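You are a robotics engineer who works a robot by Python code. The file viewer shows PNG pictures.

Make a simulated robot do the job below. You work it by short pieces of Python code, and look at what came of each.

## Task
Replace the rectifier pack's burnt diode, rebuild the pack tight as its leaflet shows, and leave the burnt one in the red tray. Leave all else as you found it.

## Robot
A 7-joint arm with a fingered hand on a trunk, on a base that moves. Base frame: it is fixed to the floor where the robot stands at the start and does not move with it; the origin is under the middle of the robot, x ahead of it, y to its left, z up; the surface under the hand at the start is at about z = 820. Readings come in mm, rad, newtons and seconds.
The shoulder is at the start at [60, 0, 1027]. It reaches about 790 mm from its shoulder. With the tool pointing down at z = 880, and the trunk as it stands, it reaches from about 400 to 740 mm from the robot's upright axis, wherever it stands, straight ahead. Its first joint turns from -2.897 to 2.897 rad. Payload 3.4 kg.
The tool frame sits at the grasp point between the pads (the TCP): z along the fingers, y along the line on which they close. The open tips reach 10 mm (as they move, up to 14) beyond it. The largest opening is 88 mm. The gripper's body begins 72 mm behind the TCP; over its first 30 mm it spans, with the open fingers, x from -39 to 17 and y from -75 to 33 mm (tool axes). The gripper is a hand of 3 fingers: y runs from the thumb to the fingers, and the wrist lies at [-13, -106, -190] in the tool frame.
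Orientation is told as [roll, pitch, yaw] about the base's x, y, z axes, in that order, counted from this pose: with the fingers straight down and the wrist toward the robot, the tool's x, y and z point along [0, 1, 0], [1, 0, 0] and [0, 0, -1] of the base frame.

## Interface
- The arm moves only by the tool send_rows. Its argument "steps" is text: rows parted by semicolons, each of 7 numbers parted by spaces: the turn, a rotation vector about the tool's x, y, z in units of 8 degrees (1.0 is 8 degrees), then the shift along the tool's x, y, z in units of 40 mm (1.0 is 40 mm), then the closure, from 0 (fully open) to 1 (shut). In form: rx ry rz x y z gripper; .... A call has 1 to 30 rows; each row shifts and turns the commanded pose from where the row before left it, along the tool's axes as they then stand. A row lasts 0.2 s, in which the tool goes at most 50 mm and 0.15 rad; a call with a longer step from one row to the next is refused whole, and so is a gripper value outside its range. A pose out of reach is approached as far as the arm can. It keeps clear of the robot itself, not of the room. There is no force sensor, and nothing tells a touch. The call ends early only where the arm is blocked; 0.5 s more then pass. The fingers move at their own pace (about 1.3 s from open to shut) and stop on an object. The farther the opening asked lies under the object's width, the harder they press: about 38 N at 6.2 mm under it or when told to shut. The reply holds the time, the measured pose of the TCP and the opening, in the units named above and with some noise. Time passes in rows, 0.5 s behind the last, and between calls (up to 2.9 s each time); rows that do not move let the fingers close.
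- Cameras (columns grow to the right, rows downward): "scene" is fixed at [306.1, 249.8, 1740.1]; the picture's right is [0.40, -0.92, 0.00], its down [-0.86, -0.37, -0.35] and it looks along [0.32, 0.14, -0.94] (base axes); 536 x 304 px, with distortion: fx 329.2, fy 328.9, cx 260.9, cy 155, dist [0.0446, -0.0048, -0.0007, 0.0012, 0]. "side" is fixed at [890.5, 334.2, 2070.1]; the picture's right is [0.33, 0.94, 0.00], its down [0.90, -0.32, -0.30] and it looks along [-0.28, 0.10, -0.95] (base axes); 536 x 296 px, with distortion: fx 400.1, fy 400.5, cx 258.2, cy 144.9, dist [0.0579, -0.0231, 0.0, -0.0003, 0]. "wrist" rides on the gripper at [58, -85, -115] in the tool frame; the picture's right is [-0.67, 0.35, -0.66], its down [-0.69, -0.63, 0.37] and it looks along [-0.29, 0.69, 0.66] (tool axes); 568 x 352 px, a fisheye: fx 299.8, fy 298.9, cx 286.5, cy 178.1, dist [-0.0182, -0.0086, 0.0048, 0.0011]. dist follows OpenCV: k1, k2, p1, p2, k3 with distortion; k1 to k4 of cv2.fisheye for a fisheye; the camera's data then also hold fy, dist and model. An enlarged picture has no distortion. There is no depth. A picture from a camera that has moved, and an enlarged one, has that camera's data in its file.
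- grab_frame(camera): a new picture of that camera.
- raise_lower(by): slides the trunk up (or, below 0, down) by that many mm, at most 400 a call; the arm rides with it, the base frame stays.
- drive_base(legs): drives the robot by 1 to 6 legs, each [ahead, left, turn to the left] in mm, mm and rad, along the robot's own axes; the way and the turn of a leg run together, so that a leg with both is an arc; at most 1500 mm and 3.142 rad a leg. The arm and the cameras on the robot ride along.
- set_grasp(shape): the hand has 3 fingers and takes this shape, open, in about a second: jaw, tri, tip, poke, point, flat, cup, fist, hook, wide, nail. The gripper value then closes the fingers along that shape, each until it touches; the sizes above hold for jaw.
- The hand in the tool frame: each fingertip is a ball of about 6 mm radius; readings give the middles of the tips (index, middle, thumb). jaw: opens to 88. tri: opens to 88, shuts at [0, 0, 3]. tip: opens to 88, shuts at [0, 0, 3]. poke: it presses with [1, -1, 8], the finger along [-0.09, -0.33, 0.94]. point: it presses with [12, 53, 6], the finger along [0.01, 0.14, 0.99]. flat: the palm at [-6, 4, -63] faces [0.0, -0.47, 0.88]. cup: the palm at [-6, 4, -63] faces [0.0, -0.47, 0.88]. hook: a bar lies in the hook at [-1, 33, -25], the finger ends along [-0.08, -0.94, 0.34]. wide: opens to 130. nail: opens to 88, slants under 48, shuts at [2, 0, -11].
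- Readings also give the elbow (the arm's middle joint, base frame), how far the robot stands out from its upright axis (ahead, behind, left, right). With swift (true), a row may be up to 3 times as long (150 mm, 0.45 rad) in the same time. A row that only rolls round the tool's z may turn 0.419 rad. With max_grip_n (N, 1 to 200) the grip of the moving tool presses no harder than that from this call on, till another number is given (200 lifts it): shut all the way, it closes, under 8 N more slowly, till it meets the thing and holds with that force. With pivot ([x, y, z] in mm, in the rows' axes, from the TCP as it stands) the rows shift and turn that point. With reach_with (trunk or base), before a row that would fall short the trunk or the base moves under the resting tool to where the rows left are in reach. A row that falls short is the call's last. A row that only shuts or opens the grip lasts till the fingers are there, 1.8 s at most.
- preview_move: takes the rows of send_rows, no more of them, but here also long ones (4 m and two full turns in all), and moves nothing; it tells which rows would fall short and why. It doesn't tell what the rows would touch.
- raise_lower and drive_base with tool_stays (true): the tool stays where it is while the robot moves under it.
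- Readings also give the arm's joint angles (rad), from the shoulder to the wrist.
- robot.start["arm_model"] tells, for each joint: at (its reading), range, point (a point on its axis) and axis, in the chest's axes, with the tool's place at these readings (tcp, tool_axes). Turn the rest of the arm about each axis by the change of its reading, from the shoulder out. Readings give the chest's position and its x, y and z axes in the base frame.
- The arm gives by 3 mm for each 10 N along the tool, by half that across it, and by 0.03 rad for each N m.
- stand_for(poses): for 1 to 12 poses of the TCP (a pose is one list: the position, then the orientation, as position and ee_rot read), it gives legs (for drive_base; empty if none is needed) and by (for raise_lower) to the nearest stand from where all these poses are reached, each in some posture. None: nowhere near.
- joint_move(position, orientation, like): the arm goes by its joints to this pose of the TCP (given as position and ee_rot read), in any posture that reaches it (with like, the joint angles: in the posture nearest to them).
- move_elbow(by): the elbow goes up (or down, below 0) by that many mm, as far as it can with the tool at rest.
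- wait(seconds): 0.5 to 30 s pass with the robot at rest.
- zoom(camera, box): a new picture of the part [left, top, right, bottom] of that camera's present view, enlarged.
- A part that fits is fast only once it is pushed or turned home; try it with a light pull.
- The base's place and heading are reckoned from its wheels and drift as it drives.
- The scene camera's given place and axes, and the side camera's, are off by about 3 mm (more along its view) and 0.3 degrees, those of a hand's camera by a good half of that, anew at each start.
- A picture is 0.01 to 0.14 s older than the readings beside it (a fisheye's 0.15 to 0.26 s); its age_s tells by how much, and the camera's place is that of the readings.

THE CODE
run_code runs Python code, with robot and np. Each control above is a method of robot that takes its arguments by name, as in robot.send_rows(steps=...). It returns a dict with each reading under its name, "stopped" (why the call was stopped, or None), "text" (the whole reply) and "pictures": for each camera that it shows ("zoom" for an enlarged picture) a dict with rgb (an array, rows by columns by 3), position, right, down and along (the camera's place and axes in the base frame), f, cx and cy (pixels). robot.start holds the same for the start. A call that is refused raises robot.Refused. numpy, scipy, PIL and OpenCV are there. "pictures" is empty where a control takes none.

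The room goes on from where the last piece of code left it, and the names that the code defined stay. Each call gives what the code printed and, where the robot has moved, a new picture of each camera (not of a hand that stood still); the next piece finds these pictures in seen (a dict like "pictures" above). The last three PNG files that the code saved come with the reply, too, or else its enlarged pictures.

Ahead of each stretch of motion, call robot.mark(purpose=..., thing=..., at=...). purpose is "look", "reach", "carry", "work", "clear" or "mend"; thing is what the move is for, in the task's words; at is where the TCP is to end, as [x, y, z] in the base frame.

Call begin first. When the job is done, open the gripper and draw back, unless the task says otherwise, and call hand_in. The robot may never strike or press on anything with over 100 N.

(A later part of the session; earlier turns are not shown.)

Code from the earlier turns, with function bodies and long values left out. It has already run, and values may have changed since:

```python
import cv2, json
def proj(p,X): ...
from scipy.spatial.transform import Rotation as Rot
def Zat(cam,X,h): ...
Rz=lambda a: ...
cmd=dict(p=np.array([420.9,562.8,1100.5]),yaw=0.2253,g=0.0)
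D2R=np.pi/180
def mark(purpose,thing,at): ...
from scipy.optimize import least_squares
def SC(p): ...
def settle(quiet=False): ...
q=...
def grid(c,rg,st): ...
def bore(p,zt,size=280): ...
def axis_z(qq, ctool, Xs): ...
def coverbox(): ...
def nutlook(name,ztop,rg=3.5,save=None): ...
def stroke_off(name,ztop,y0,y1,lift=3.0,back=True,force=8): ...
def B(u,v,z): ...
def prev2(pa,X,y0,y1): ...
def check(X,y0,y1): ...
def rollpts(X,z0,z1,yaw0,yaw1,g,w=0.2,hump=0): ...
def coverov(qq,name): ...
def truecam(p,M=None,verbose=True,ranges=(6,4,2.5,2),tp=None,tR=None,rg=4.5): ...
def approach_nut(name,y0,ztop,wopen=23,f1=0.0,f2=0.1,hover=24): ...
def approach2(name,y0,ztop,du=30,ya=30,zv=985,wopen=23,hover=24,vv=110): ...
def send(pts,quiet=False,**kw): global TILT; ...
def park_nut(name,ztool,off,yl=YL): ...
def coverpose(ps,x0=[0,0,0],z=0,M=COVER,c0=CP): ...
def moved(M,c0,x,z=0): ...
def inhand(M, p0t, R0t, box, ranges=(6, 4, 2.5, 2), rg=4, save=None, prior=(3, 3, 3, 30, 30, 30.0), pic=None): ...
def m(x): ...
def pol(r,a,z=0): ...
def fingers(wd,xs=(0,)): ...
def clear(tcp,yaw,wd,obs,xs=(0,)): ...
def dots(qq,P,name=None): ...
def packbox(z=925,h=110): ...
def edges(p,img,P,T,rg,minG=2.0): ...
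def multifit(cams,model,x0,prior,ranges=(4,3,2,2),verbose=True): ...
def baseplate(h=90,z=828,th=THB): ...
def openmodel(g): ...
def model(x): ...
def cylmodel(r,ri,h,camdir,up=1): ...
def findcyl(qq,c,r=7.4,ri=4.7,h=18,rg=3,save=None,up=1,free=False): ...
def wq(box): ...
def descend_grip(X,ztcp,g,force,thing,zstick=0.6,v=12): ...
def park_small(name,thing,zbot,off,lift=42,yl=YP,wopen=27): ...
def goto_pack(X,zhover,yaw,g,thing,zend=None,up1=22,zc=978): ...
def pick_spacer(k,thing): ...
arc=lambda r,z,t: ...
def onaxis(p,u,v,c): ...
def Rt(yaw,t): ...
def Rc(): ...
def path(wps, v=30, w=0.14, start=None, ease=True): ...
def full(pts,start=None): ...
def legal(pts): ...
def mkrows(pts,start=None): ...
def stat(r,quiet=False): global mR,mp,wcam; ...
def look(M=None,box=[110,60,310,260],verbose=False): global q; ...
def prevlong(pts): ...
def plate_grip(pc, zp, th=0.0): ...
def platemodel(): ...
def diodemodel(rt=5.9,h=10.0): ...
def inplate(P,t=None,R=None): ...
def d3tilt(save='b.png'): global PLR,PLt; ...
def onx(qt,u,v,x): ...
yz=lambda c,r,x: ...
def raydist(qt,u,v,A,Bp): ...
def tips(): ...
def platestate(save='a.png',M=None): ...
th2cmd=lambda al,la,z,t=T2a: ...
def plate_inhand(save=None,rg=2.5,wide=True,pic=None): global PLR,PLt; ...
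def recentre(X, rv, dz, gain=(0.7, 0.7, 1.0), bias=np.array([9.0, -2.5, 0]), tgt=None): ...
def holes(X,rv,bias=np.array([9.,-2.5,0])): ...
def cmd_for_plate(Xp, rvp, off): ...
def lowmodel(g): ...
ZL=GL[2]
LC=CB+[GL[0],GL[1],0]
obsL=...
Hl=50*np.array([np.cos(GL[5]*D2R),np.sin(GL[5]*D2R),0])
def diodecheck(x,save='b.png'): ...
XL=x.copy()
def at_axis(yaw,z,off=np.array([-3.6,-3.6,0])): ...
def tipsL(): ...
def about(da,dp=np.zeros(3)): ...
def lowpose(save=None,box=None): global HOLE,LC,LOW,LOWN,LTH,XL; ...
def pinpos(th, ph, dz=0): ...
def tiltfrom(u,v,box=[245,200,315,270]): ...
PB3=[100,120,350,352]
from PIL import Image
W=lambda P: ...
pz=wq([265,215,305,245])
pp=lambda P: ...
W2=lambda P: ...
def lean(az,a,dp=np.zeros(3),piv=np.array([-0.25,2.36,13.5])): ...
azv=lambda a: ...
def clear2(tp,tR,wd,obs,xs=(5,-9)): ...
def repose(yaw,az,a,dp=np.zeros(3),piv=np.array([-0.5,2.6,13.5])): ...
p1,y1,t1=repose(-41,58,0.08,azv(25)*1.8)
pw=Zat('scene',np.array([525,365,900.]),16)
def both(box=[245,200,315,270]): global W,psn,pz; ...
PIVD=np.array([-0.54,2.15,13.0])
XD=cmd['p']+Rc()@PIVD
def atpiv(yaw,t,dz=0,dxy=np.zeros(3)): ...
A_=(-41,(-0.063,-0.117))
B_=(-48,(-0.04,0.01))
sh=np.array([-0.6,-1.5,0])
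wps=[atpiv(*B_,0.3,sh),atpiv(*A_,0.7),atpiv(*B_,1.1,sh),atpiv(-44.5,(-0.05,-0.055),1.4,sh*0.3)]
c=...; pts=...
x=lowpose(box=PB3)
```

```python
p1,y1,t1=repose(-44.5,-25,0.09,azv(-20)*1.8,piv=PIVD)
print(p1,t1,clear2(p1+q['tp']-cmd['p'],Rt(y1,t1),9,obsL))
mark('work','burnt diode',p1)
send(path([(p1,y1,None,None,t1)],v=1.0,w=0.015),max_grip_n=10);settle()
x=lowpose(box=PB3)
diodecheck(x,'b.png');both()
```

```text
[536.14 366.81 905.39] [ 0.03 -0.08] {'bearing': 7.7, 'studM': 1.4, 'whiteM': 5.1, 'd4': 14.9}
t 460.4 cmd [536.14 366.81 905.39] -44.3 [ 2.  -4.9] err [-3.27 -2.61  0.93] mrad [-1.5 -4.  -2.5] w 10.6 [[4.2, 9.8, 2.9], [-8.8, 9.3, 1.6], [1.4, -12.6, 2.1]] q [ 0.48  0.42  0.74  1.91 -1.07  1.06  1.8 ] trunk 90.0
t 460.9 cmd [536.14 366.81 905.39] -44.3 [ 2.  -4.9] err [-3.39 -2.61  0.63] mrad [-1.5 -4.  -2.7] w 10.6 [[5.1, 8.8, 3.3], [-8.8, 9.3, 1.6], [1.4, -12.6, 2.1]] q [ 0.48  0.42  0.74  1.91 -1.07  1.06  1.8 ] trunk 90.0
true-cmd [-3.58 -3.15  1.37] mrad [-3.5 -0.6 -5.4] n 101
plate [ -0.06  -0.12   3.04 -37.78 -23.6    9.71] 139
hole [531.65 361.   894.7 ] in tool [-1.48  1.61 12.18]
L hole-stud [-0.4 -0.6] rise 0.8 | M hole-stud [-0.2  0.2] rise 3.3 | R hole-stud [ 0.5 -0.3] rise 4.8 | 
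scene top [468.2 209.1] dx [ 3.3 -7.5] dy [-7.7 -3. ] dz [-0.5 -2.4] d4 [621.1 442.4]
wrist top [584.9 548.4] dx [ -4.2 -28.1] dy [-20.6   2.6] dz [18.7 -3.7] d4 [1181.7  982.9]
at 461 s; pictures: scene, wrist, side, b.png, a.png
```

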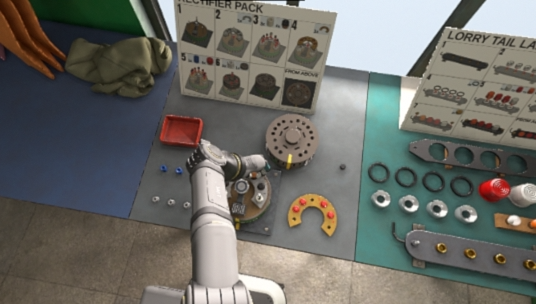

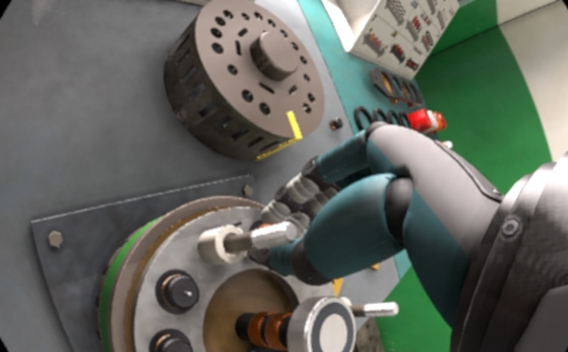

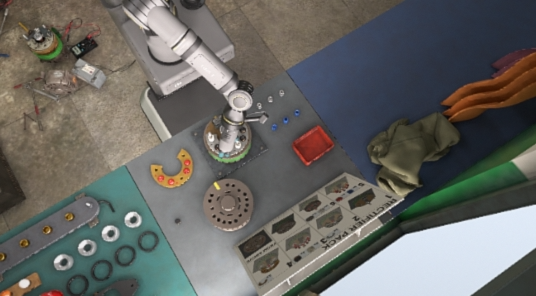

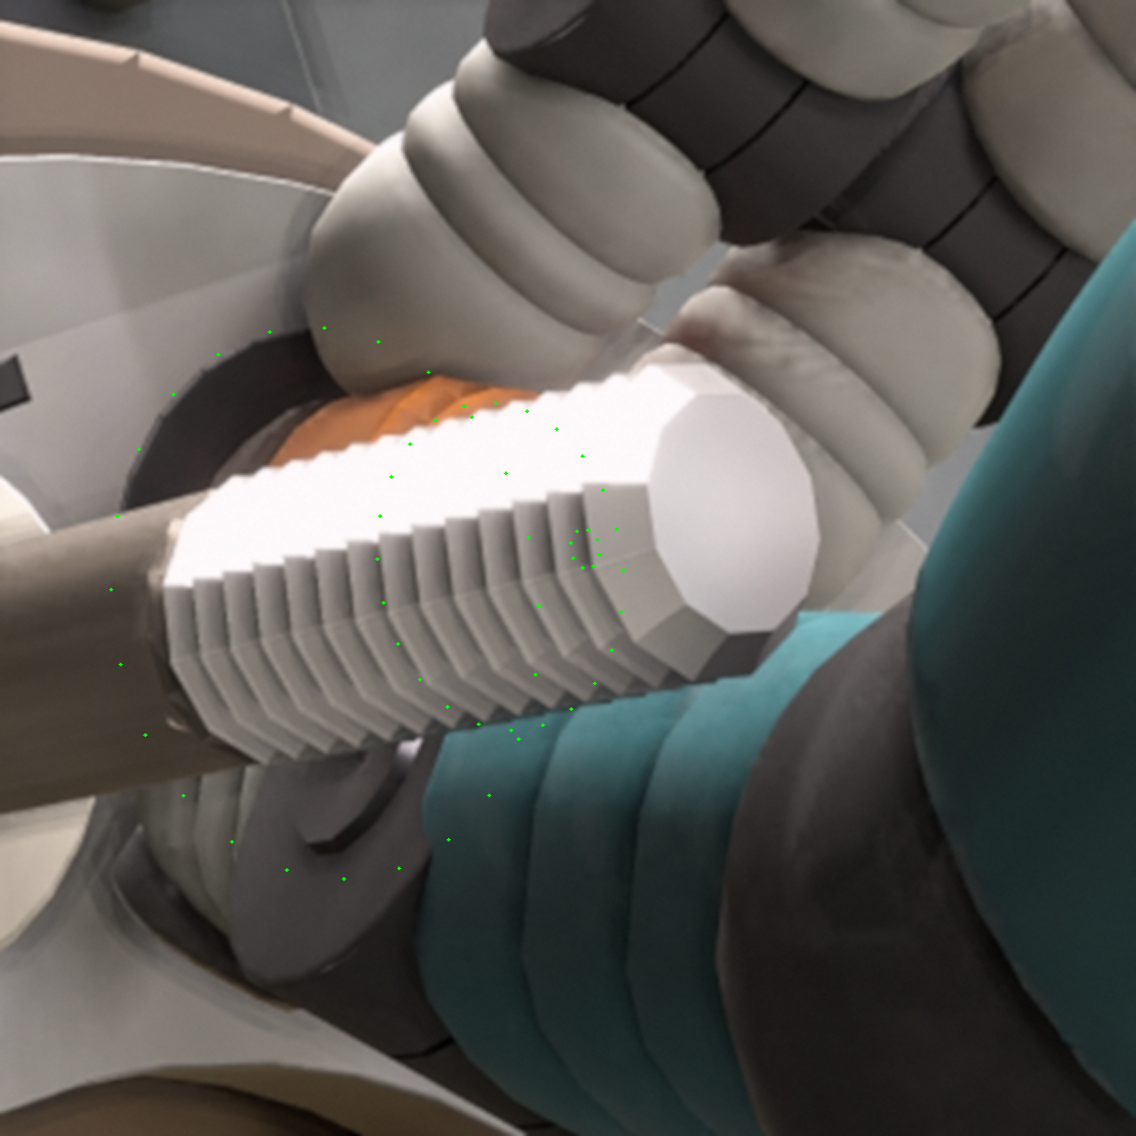

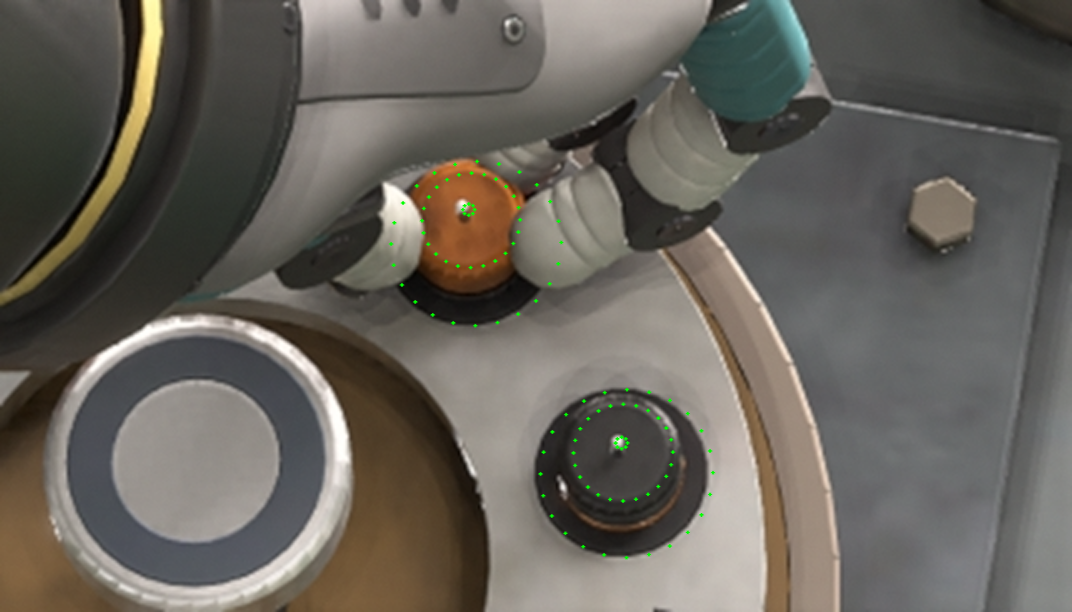

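```python
PIVD=np.array([-1.48,1.61,13.0])
t1=np.array([0.10,-0.025]);y1=-45*D2R
XD=cmd['p']+Rc()@PIVD
p1=XD-Rt(y1,t1)@PIVD+azv(-46)*3.5+[0,0,-1.2]
print(p1,clear2(p1+q['tp']-cmd['p'],Rt(y1,t1),9,obsL))
mark('work','burnt diode',p1)
send(path([(p1,y1,None,None,t1)],v=1.0,w=0.025),max_grip_n=16);settle()
x=lowpose(box=PB3)
diodecheck(x,'b.png');both()
```

```text
[538.66 363.14 904.36] {'bearing': 8.8, 'studM': 4.9, 'whiteM': 7.7, 'd4': 14.3}
t 462.5 cmd [538.66 363.14 904.36] -45.0 [ 5.7 -1.4] err [-4.51 -1.49  0.92] mrad [ 2.  -0.3 -2.4] w 8.8 [[4.6, 8.5, 3.0], [-9.0, 8.9, 1.2], [-0.2, -11.2, 2.5]] q [ 0.55  0.4   0.76  1.92 -1.    0.98  1.75] trunk 90.0
t 463.0 cmd [538.66 363.14 904.36] -45.0 [ 5.7 -1.4] err [-4.48 -1.6   0.93] mrad [ 2.9  0.2 -3.7] w 8.8 [[4.6, 8.5, 3.0], [-9.0, 8.9, 1.2], [-0.2, -11.2, 2.5]] q [ 0.55  0.4   0.76  1.92 -0.99  0.98  1.75] trunk 90.0
true-cmd [-4.66 -1.94  1.65] mrad [-1.4  4.4 -4.6] n 119
plate [  0.53  -0.78   1.65   9.61 -42.75  -2.92] 143
hole [532.05 359.69 893.63] in tool [-2.08  0.97 12.41]
L hole-stud [ 0.8 -0.7] rise 1.0 | M hole-stud [ 0.7 -0.9] rise 3.8 | R hole-stud [ 0.6 -0.7] rise 1.0 | 
scene top [484.1 217.1] dx [ 3.4 -7.5] dy [-7.7 -3.2] dz [-0.2 -2.1] d4 [634.  455.7]
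wrist top [574.1 587.3] dx [ -3.8 -28.3] dy [-21.5   3.1] dz [17.9 -2.6] d4 [1187.5 1015.7]
at 463 s; pictures: scene, wrist, side, b.png, a.png
```

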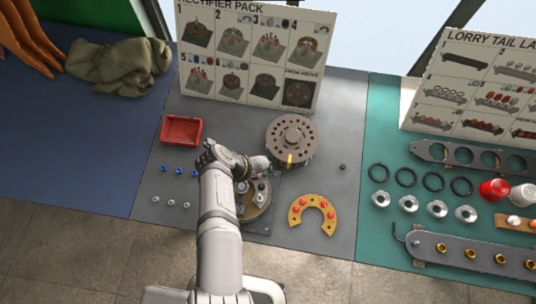

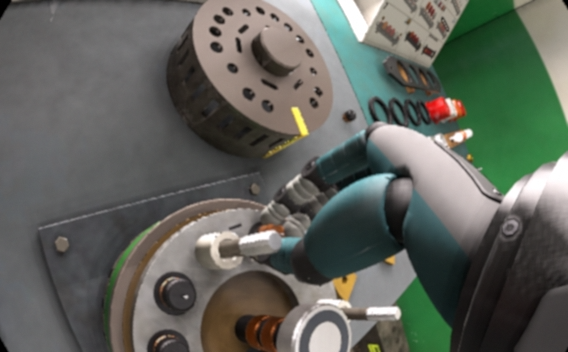

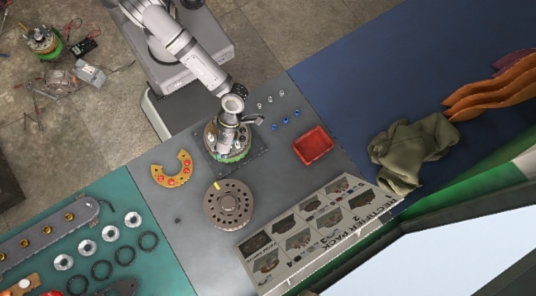

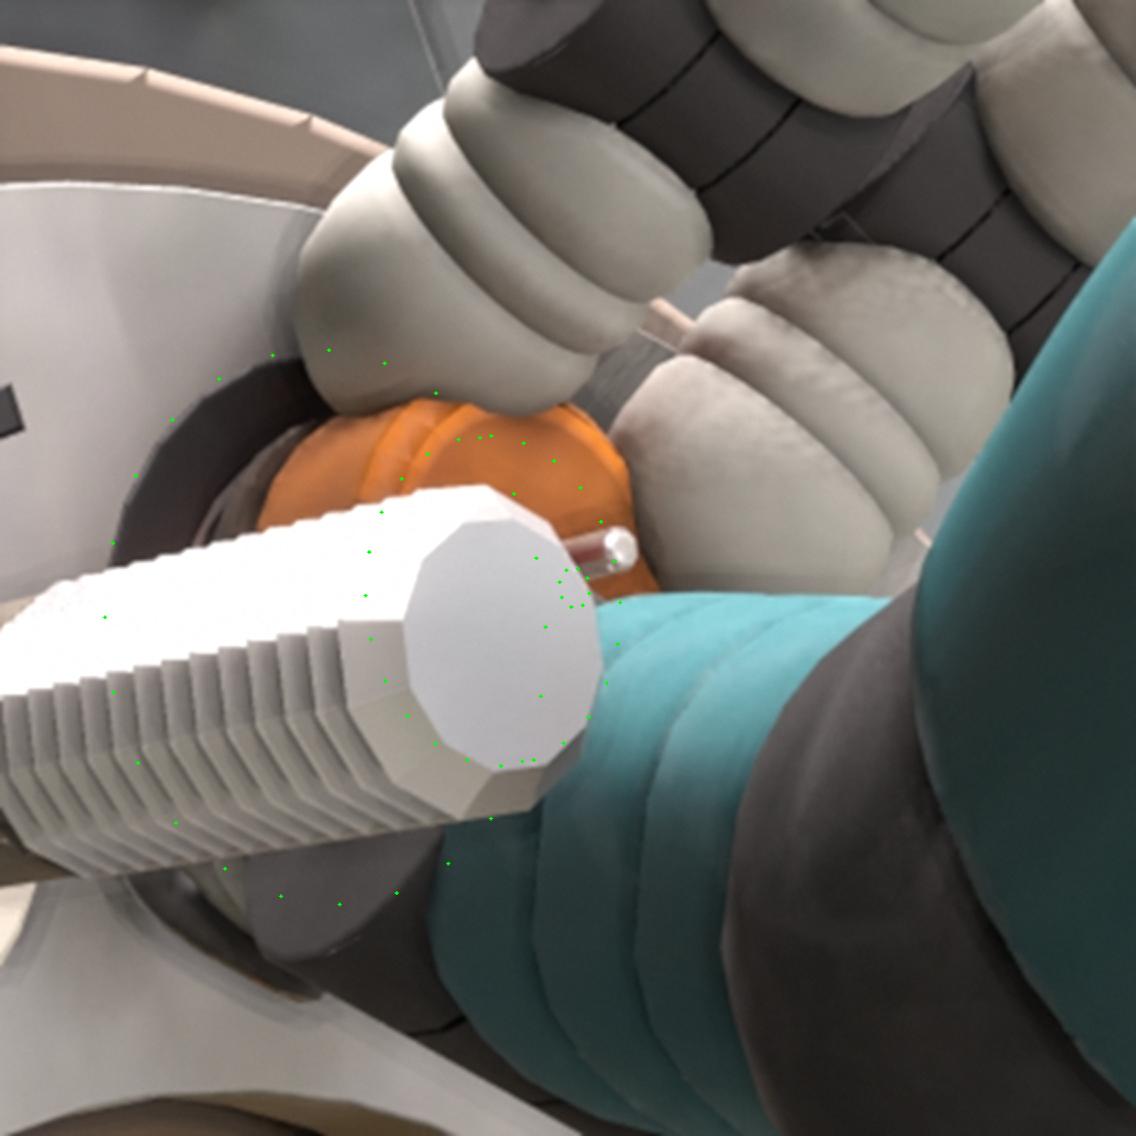

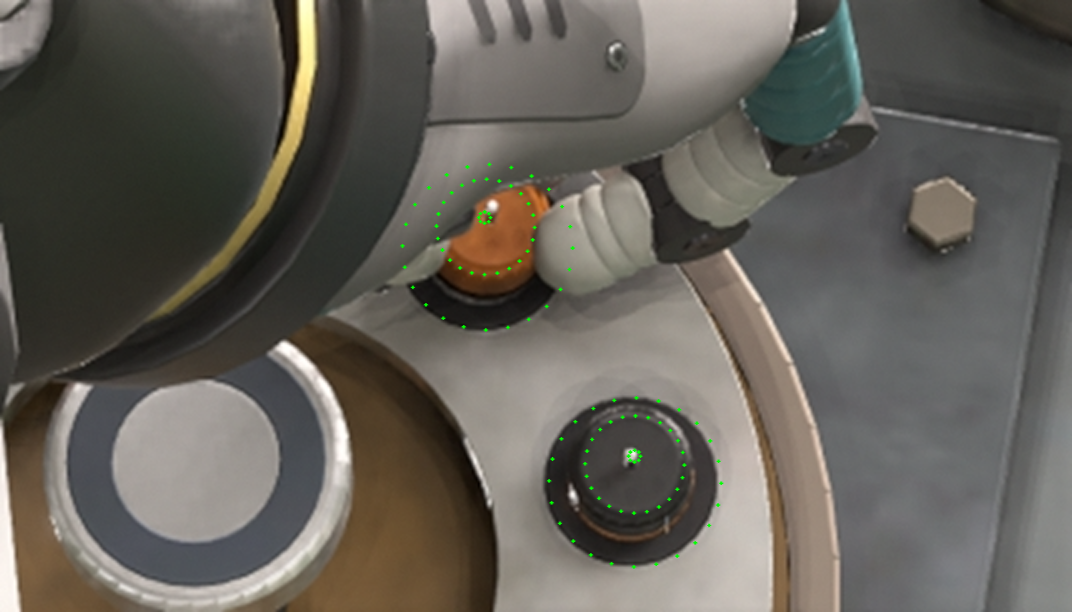

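```python
PIVD=np.array([-2.0,1.0,13.0])
t1=np.array([0.185,-0.025]);y1=-45*D2R
XD=cmd['p']+Rc()@PIVD
p1=XD-Rt(y1,t1)@PIVD+azv(-50)*1.9+[0,0,0.3]
print(p1,clear2(p1+q['tp']-cmd['p'],Rt(y1,t1),9,obsL))
mark('work','burnt diode',p1)
send(path([(p1,y1,None,None,t1)],v=0.8,w=0.02),max_grip_n=18);settle()
x=lowpose(box=PB3)
diodecheck(x,'b.png');both()
```

```text
[540.66 360.9  904.59] {'bearing': 12.2, 'studM': 7.1, 'whiteM': 9.5, 'd4': 14.4}
t 464.6 cmd [540.66 360.9  904.59] -45.0 [10.6 -1.4] err [-4.46 -1.09  0.59] mrad [ 3.9 -3.9 -1.5] w 7.5 [[6.2, 7.5, 3.3], [-8.7, 8.4, 2.1], [-0.2, -11.2, 2.5]] q [ 0.6   0.42  0.77  1.87 -0.9   0.97  1.64] trunk 90.0
t 465.1 cmd [540.66 360.9  904.59] -45.0 [10.6 -1.4] err [-4.15 -0.92  0.75] mrad [ 4.4 -3.7 -1.2] w 8.2 [[4.8, 7.1, 3.5], [-10.0, 8.4, 2.0], [-0.2, -11.2, 2.5]] q [ 0.6   0.42  0.77  1.87 -0.9   0.97  1.64] trunk 90.0
true-cmd [-4.4  -1.21  1.32] mrad [-1.1 -1.4 -1.5] n 106
plate [  0.6   -1.03   1.38   5.84 -33.91  -1.04] 142
hole [532.16 359.53 892.98] in tool [-2.69 -0.37 13.29]
L hole-stud [ 0.8 -1. ] rise 0.8 | M hole-stud [ 0.7 -1.1] rise 3.1 | R hole-stud [ 0.7 -1. ] rise 1.0 | 
scene top [485.8 217.2] dx [ 3.3 -7.4] dy [-7.7 -3.2] dz [-0.2 -2.1] d4 [636.  454.9]
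wrist top [537.8 654.8] dx [ -3.1 -28.7] dy [-22.9   3.6] dz [16.6 -0.7] d4 [1175.2 1077.7]
at 465 s; pictures: scene, wrist, side, b.png, a.png
```

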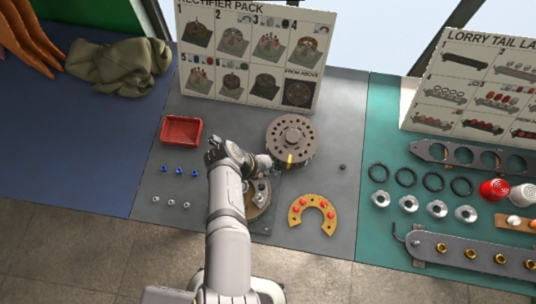

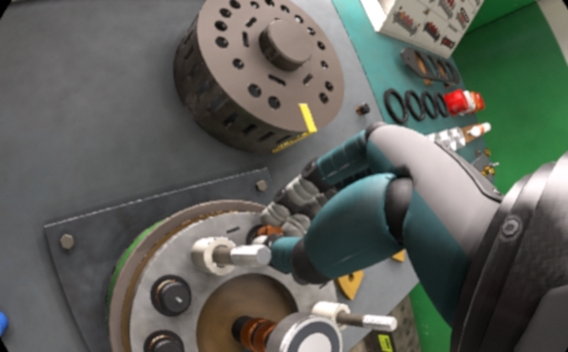

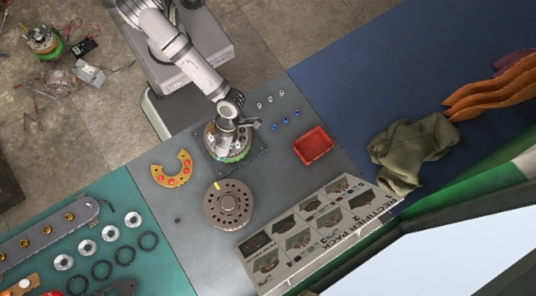

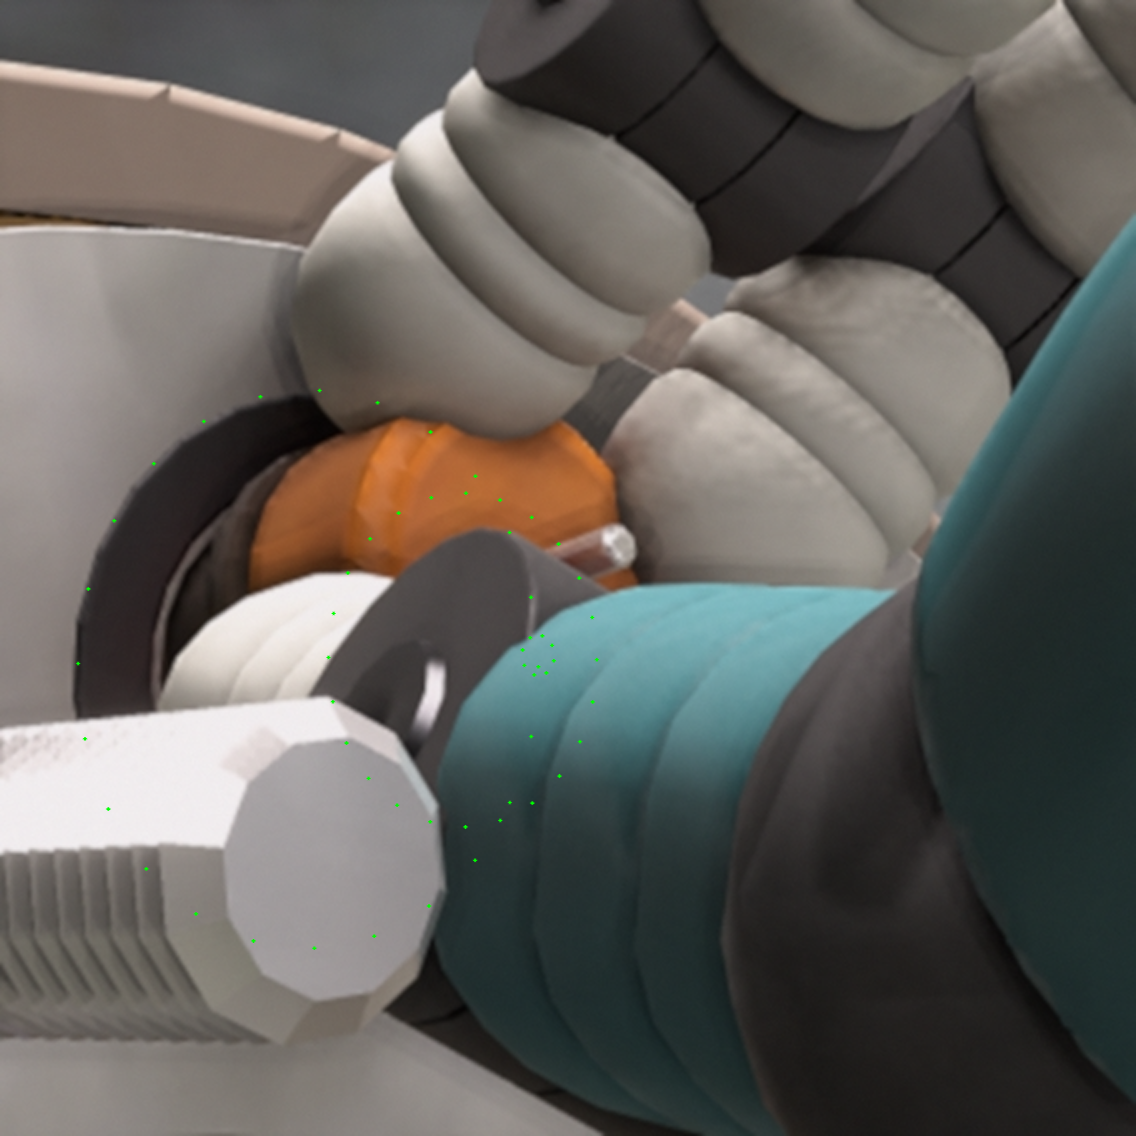

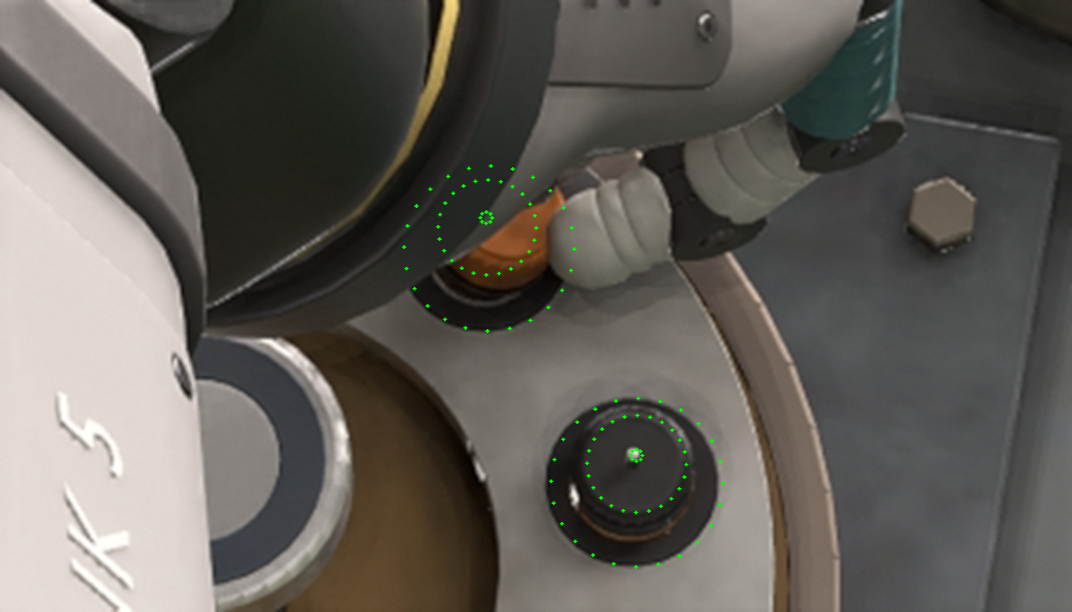

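```python
p1=cmd['p']+azv(134)*2.0+[0,0,1.0];p2=p1+[0,0,3.0]
mark('carry','burnt diode',p2)
send(path([(p1,None,None),(p2,None,None)],v=1.2),max_grip_n=16);settle()
x=lowpose(box=PB3)
diodecheck(x,'b.png');both()
```

```text
t 466.6 cmd [539.27 362.34 908.59] -45.0 [10.6 -1.4] err [-3.8  -1.71 -0.25] mrad [ 3.3 -5.3 -2.9] w 7.7 [[6.0, 8.9, 3.6], [-8.7, 8.6, 2.1], [-0.5, -10.3, 1.8]] q [ 0.61  0.41  0.78  1.87 -0.89  0.97  1.64] trunk 90.0
t 467.2 cmd [539.27 362.34 908.59] -45.0 [10.6 -1.4] err [-3.8  -1.73 -0.14] mrad [ 3.2 -5.4 -3. ] w 7.7 [[6.0, 8.9, 3.6], [-8.7, 8.6, 2.1], [-0.5, -10.3, 1.8]] q [ 0.61  0.41  0.78  1.87 -0.89  0.98  1.64] trunk 90.0
true-cmd [-4.24 -2.23  0.58] mrad [-2.4 -1.5 -3.3] n 112
plate [  0.29  -0.99   2.65  -2.24 -54.75  -2.38] 142
hole [531.78 359.51 895.36] in tool [-2.36  0.68 13.99]
L hole-stud [ 0.6 -0.9] rise 1.2 | M hole-stud [ 0.5 -1.1] rise 5.1 | R hole-stud [ 0.4 -1. ] rise 2.6 | 
scene top [482.5 216.2] dx [ 3.4 -7.5] dy [-7.7 -3.2] dz [-0.3 -2. ] d4 [632.8 455. ]
wrist top [528.7 639.5] dx [ -2.7 -28.5] dy [-22.9   3.5] dz [16.3 -0.2] d4 [1159.3 1060.3]
at 467 s; pictures: scene, wrist, side, b.png, a.png
```

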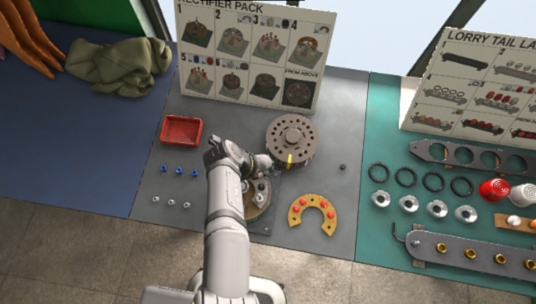

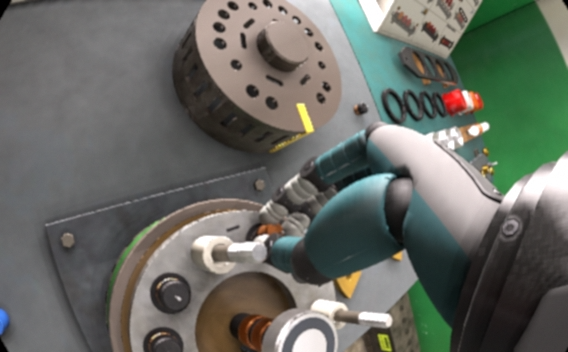

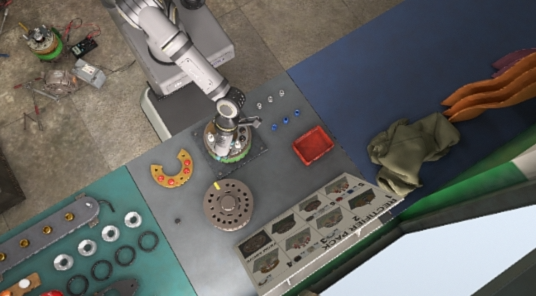

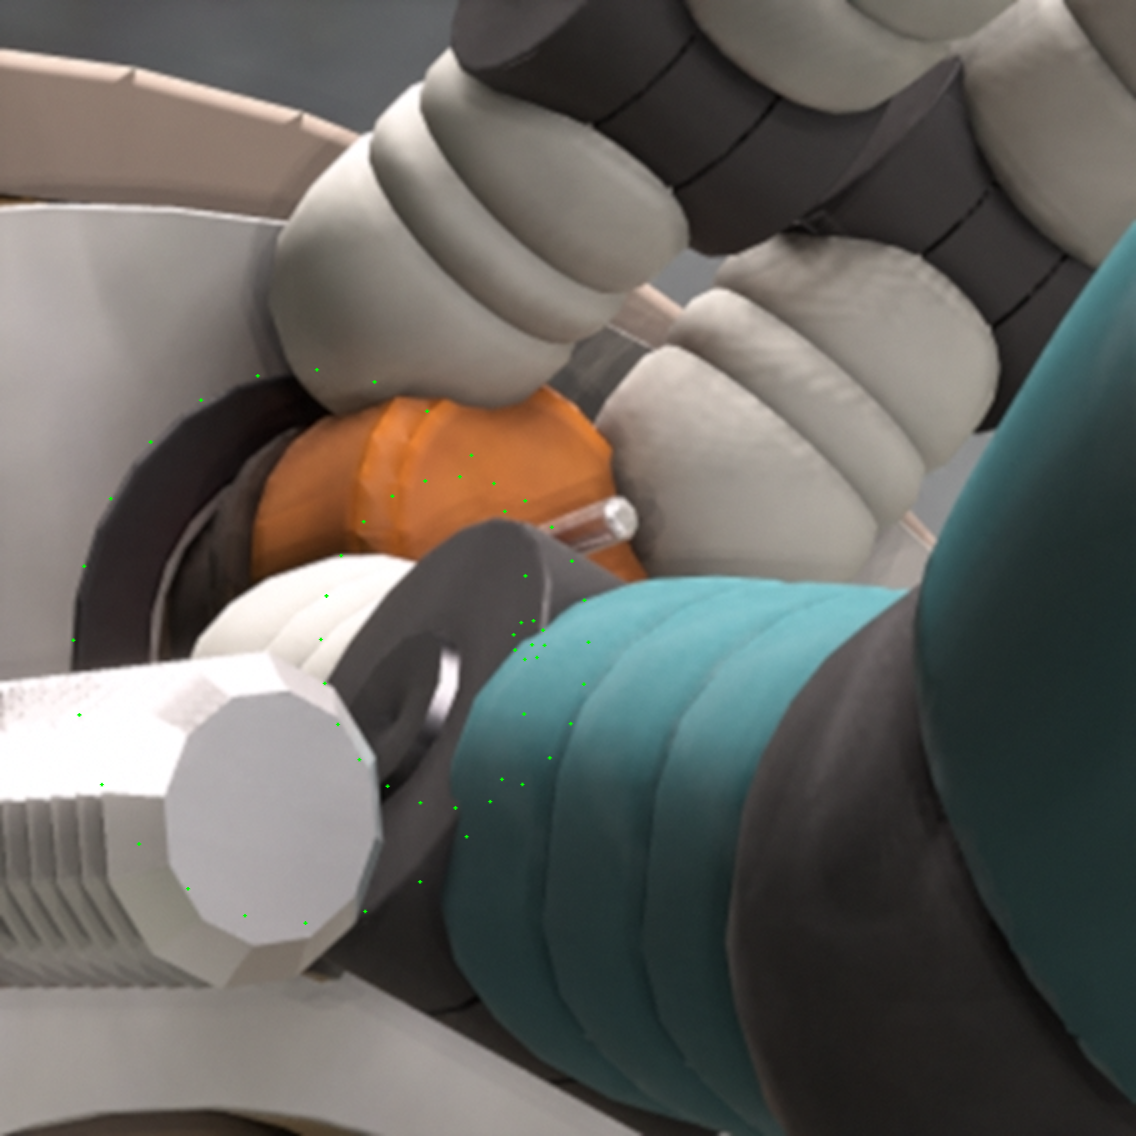

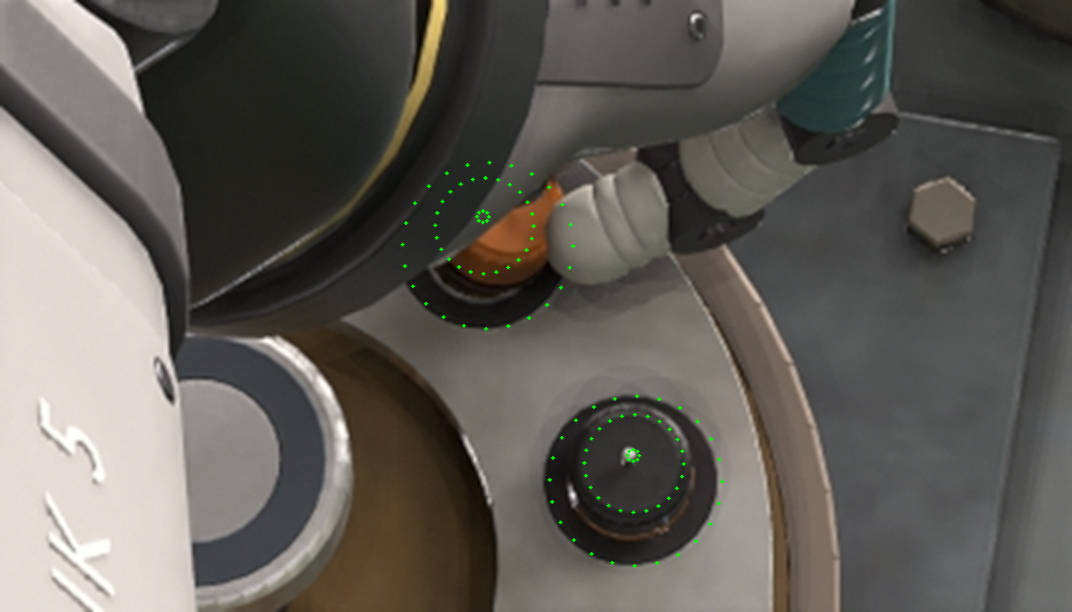

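```python
p1=cmd['p']+azv(136)*3.2+[0,0,-0.5]
mark('work','burnt diode',p1)
send(path([(p1,None,None)],v=0.8),max_grip_n=16);settle()
x=lowpose(box=PB3)
diodecheck(x,'b.png');both()
```

```text
t 469.2 cmd [536.97 364.56 908.09] -45.0 [10.6 -1.4] err [-2.22 -4.01 -0.79] mrad [ 0.3 -4.5 -0.8] w 9.3 [[6.1, 7.8, 3.9], [-9.4, 9.2, 1.5], [0.9, -9.0, 1.0]] q [ 0.6   0.41  0.78  1.87 -0.9   0.98  1.64] trunk 90.0
t 469.7 cmd [536.97 364.56 908.09] -45.0 [10.6 -1.4] err [-2.53 -3.6  -0.39] mrad [ 0.4 -4.3 -0.7] w 9.7 [[6.2, 7.9, 2.7], [-9.6, 9.4, 0.5], [0.3, -8.8, 0.8]] q [ 0.6   0.41  0.78  1.87 -0.9   0.98  1.64] trunk 90.0
true-cmd [-3.1  -2.3   0.75] mrad [ 0.9 -0.7 -2. ] n 113
plate [ -0.51   0.49   3.01 -14.17 -45.59  -3.57] 145
hole [530.99 360.95 895.44] in tool [-2.64  1.39 13.44]
L hole-stud [-0.1  0.5] rise 1.3 | M hole-stud [-0.3  0.3] rise 4.8 | R hole-stud [-0.5  0.5] rise 3.6 | 
scene top [467.8 215.7] dx [ 3.4 -7.5] dy [-7.7 -3.2] dz [-0.4 -2.1] d4 [617.8 453.7]
wrist top [545.8 622.8] dx [ -2.8 -28.4] dy [-23.    3.4] dz [16.  -0.5] d4 [1184.5 1047.4]
at 470 s; pictures: scene, wrist, side, b.png, a.png
```

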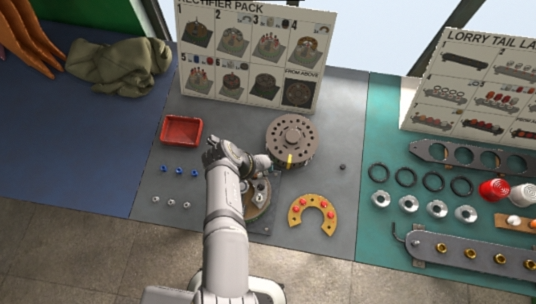

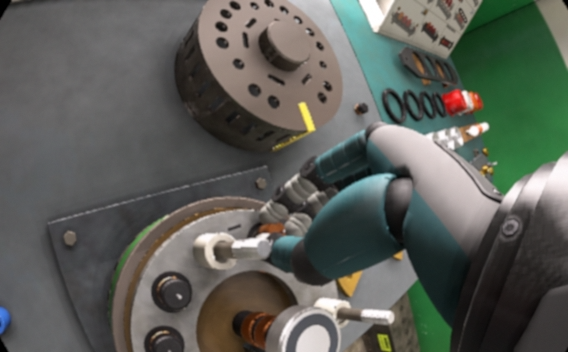

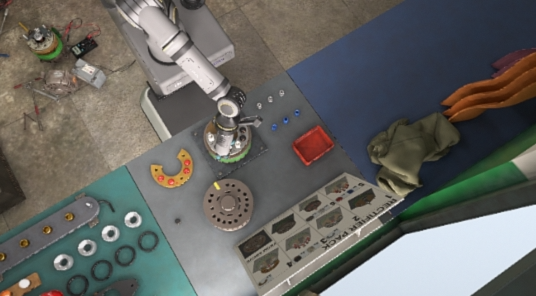

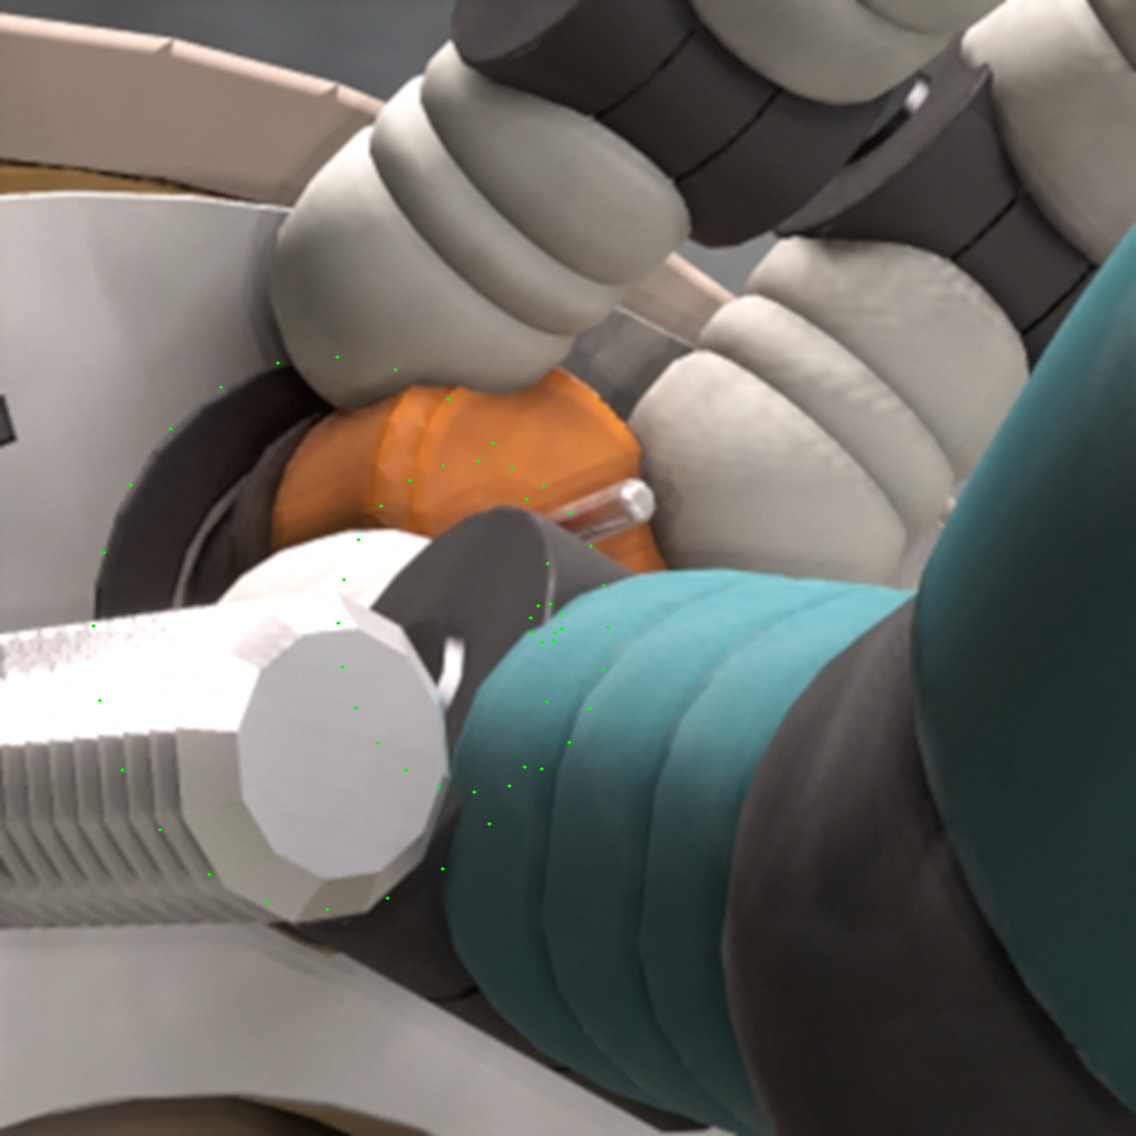

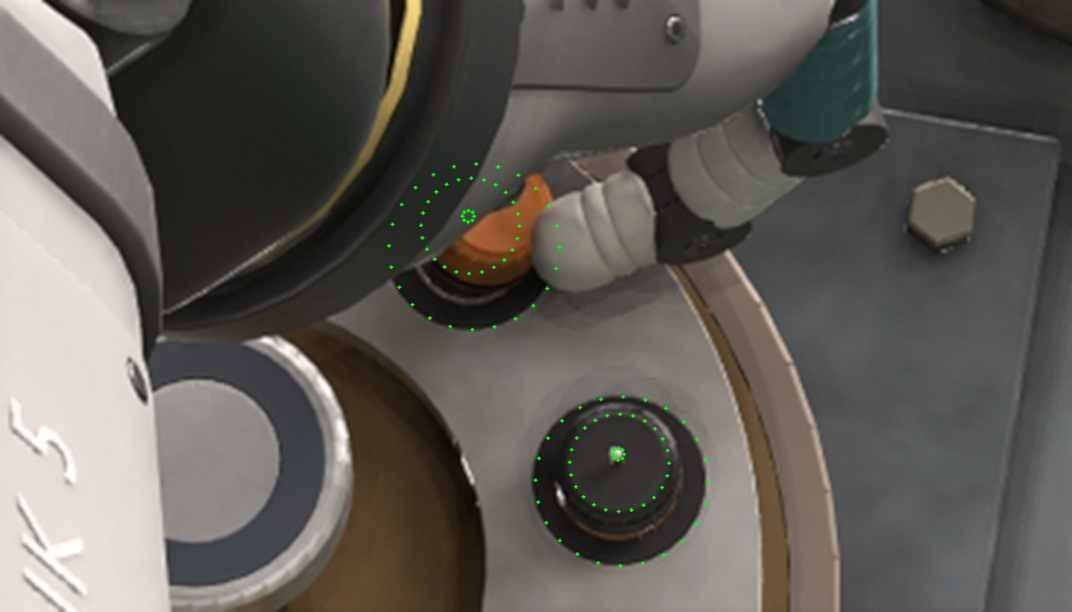

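```python
PIVD=np.array([-2.6,1.4,13.4])
XD=cmd['p']+Rc()@PIVD;y1=-45*D2R
ta=np.array([0.16,-0.025]);tb=np.array([0.05,-0.03])
pa=XD-Rt(y1,ta)@PIVD+azv(138)*3.2+[0,0,-0.6]
pb=XD-Rt(y1,tb)@PIVD+azv(138)*3.8+[0,0,-0.6]
print(pb,clear2(pb+[-2,-3.5,1],Rt(y1,tb),9,obsL))
mark('work','burnt diode',pb)
send(path([(pa,y1,None,None,ta),(pb,y1,None,None,tb)],v=1.0,w=0.025),max_grip_n=16);settle()
x=lowpose(box=PB3)
diodecheck(x,'b.png');both()
```

```text
[532.91 368.43 907.5 ] {'bearing': 5.0, 'studM': 4.2, 'whiteM': 4.9, 'd4': 14.4}
t 471.9 cmd [532.91 368.43 907.5 ] -45.0 [ 2.9 -1.7] err [-2.17 -5.14  1.86] mrad [ 1.6 -2.7  1.8] w 10.0 [[5.2, 9.1, 3.8], [-9.7, 9.6, 2.6], [0.3, -8.8, 0.8]] q [ 0.54  0.38  0.77  1.94 -1.04  1.    1.81] trunk 90.0
t 472.4 cmd [532.91 368.43 907.5 ] -45.0 [ 2.9 -1.7] err [-2.28 -5.12  1.93] mrad [ 0.9 -2.2  2.3] w 10.0 [[5.2, 9.1, 3.8], [-9.7, 9.6, 2.6], [0.3, -8.8, 0.8]] q [ 0.54  0.38  0.77  1.94 -1.04  1.    1.81] trunk 90.0
true-cmd [-2.09 -4.11  2.49] mrad [-1.4  1.6 -1.7] n 112
plate [ -0.66   0.09   3.01 -16.35 -53.59  -1.86] 139
hole [530.84 360.64 895.85] in tool [-2.13  3.33 14.07]
L hole-stud [-0.3  0.1] rise 1.0 | M hole-stud [-0.5 -0. ] rise 5.1 | R hole-stud [-0.6  0. ] rise 3.6 | 
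scene top [469.  217.6] dx [ 3.4 -7.5] dy [-7.7 -3.2] dz [-0.5 -2.1] d4 [619.5 455.7]
wrist top [572.  538.6] dx [ -4.1 -27.7] dy [-20.9   2.7] dz [17.7 -3.5] d4 [1176.1  966.9]
at 472 s; pictures: scene, wrist, side, b.png, a.png
```

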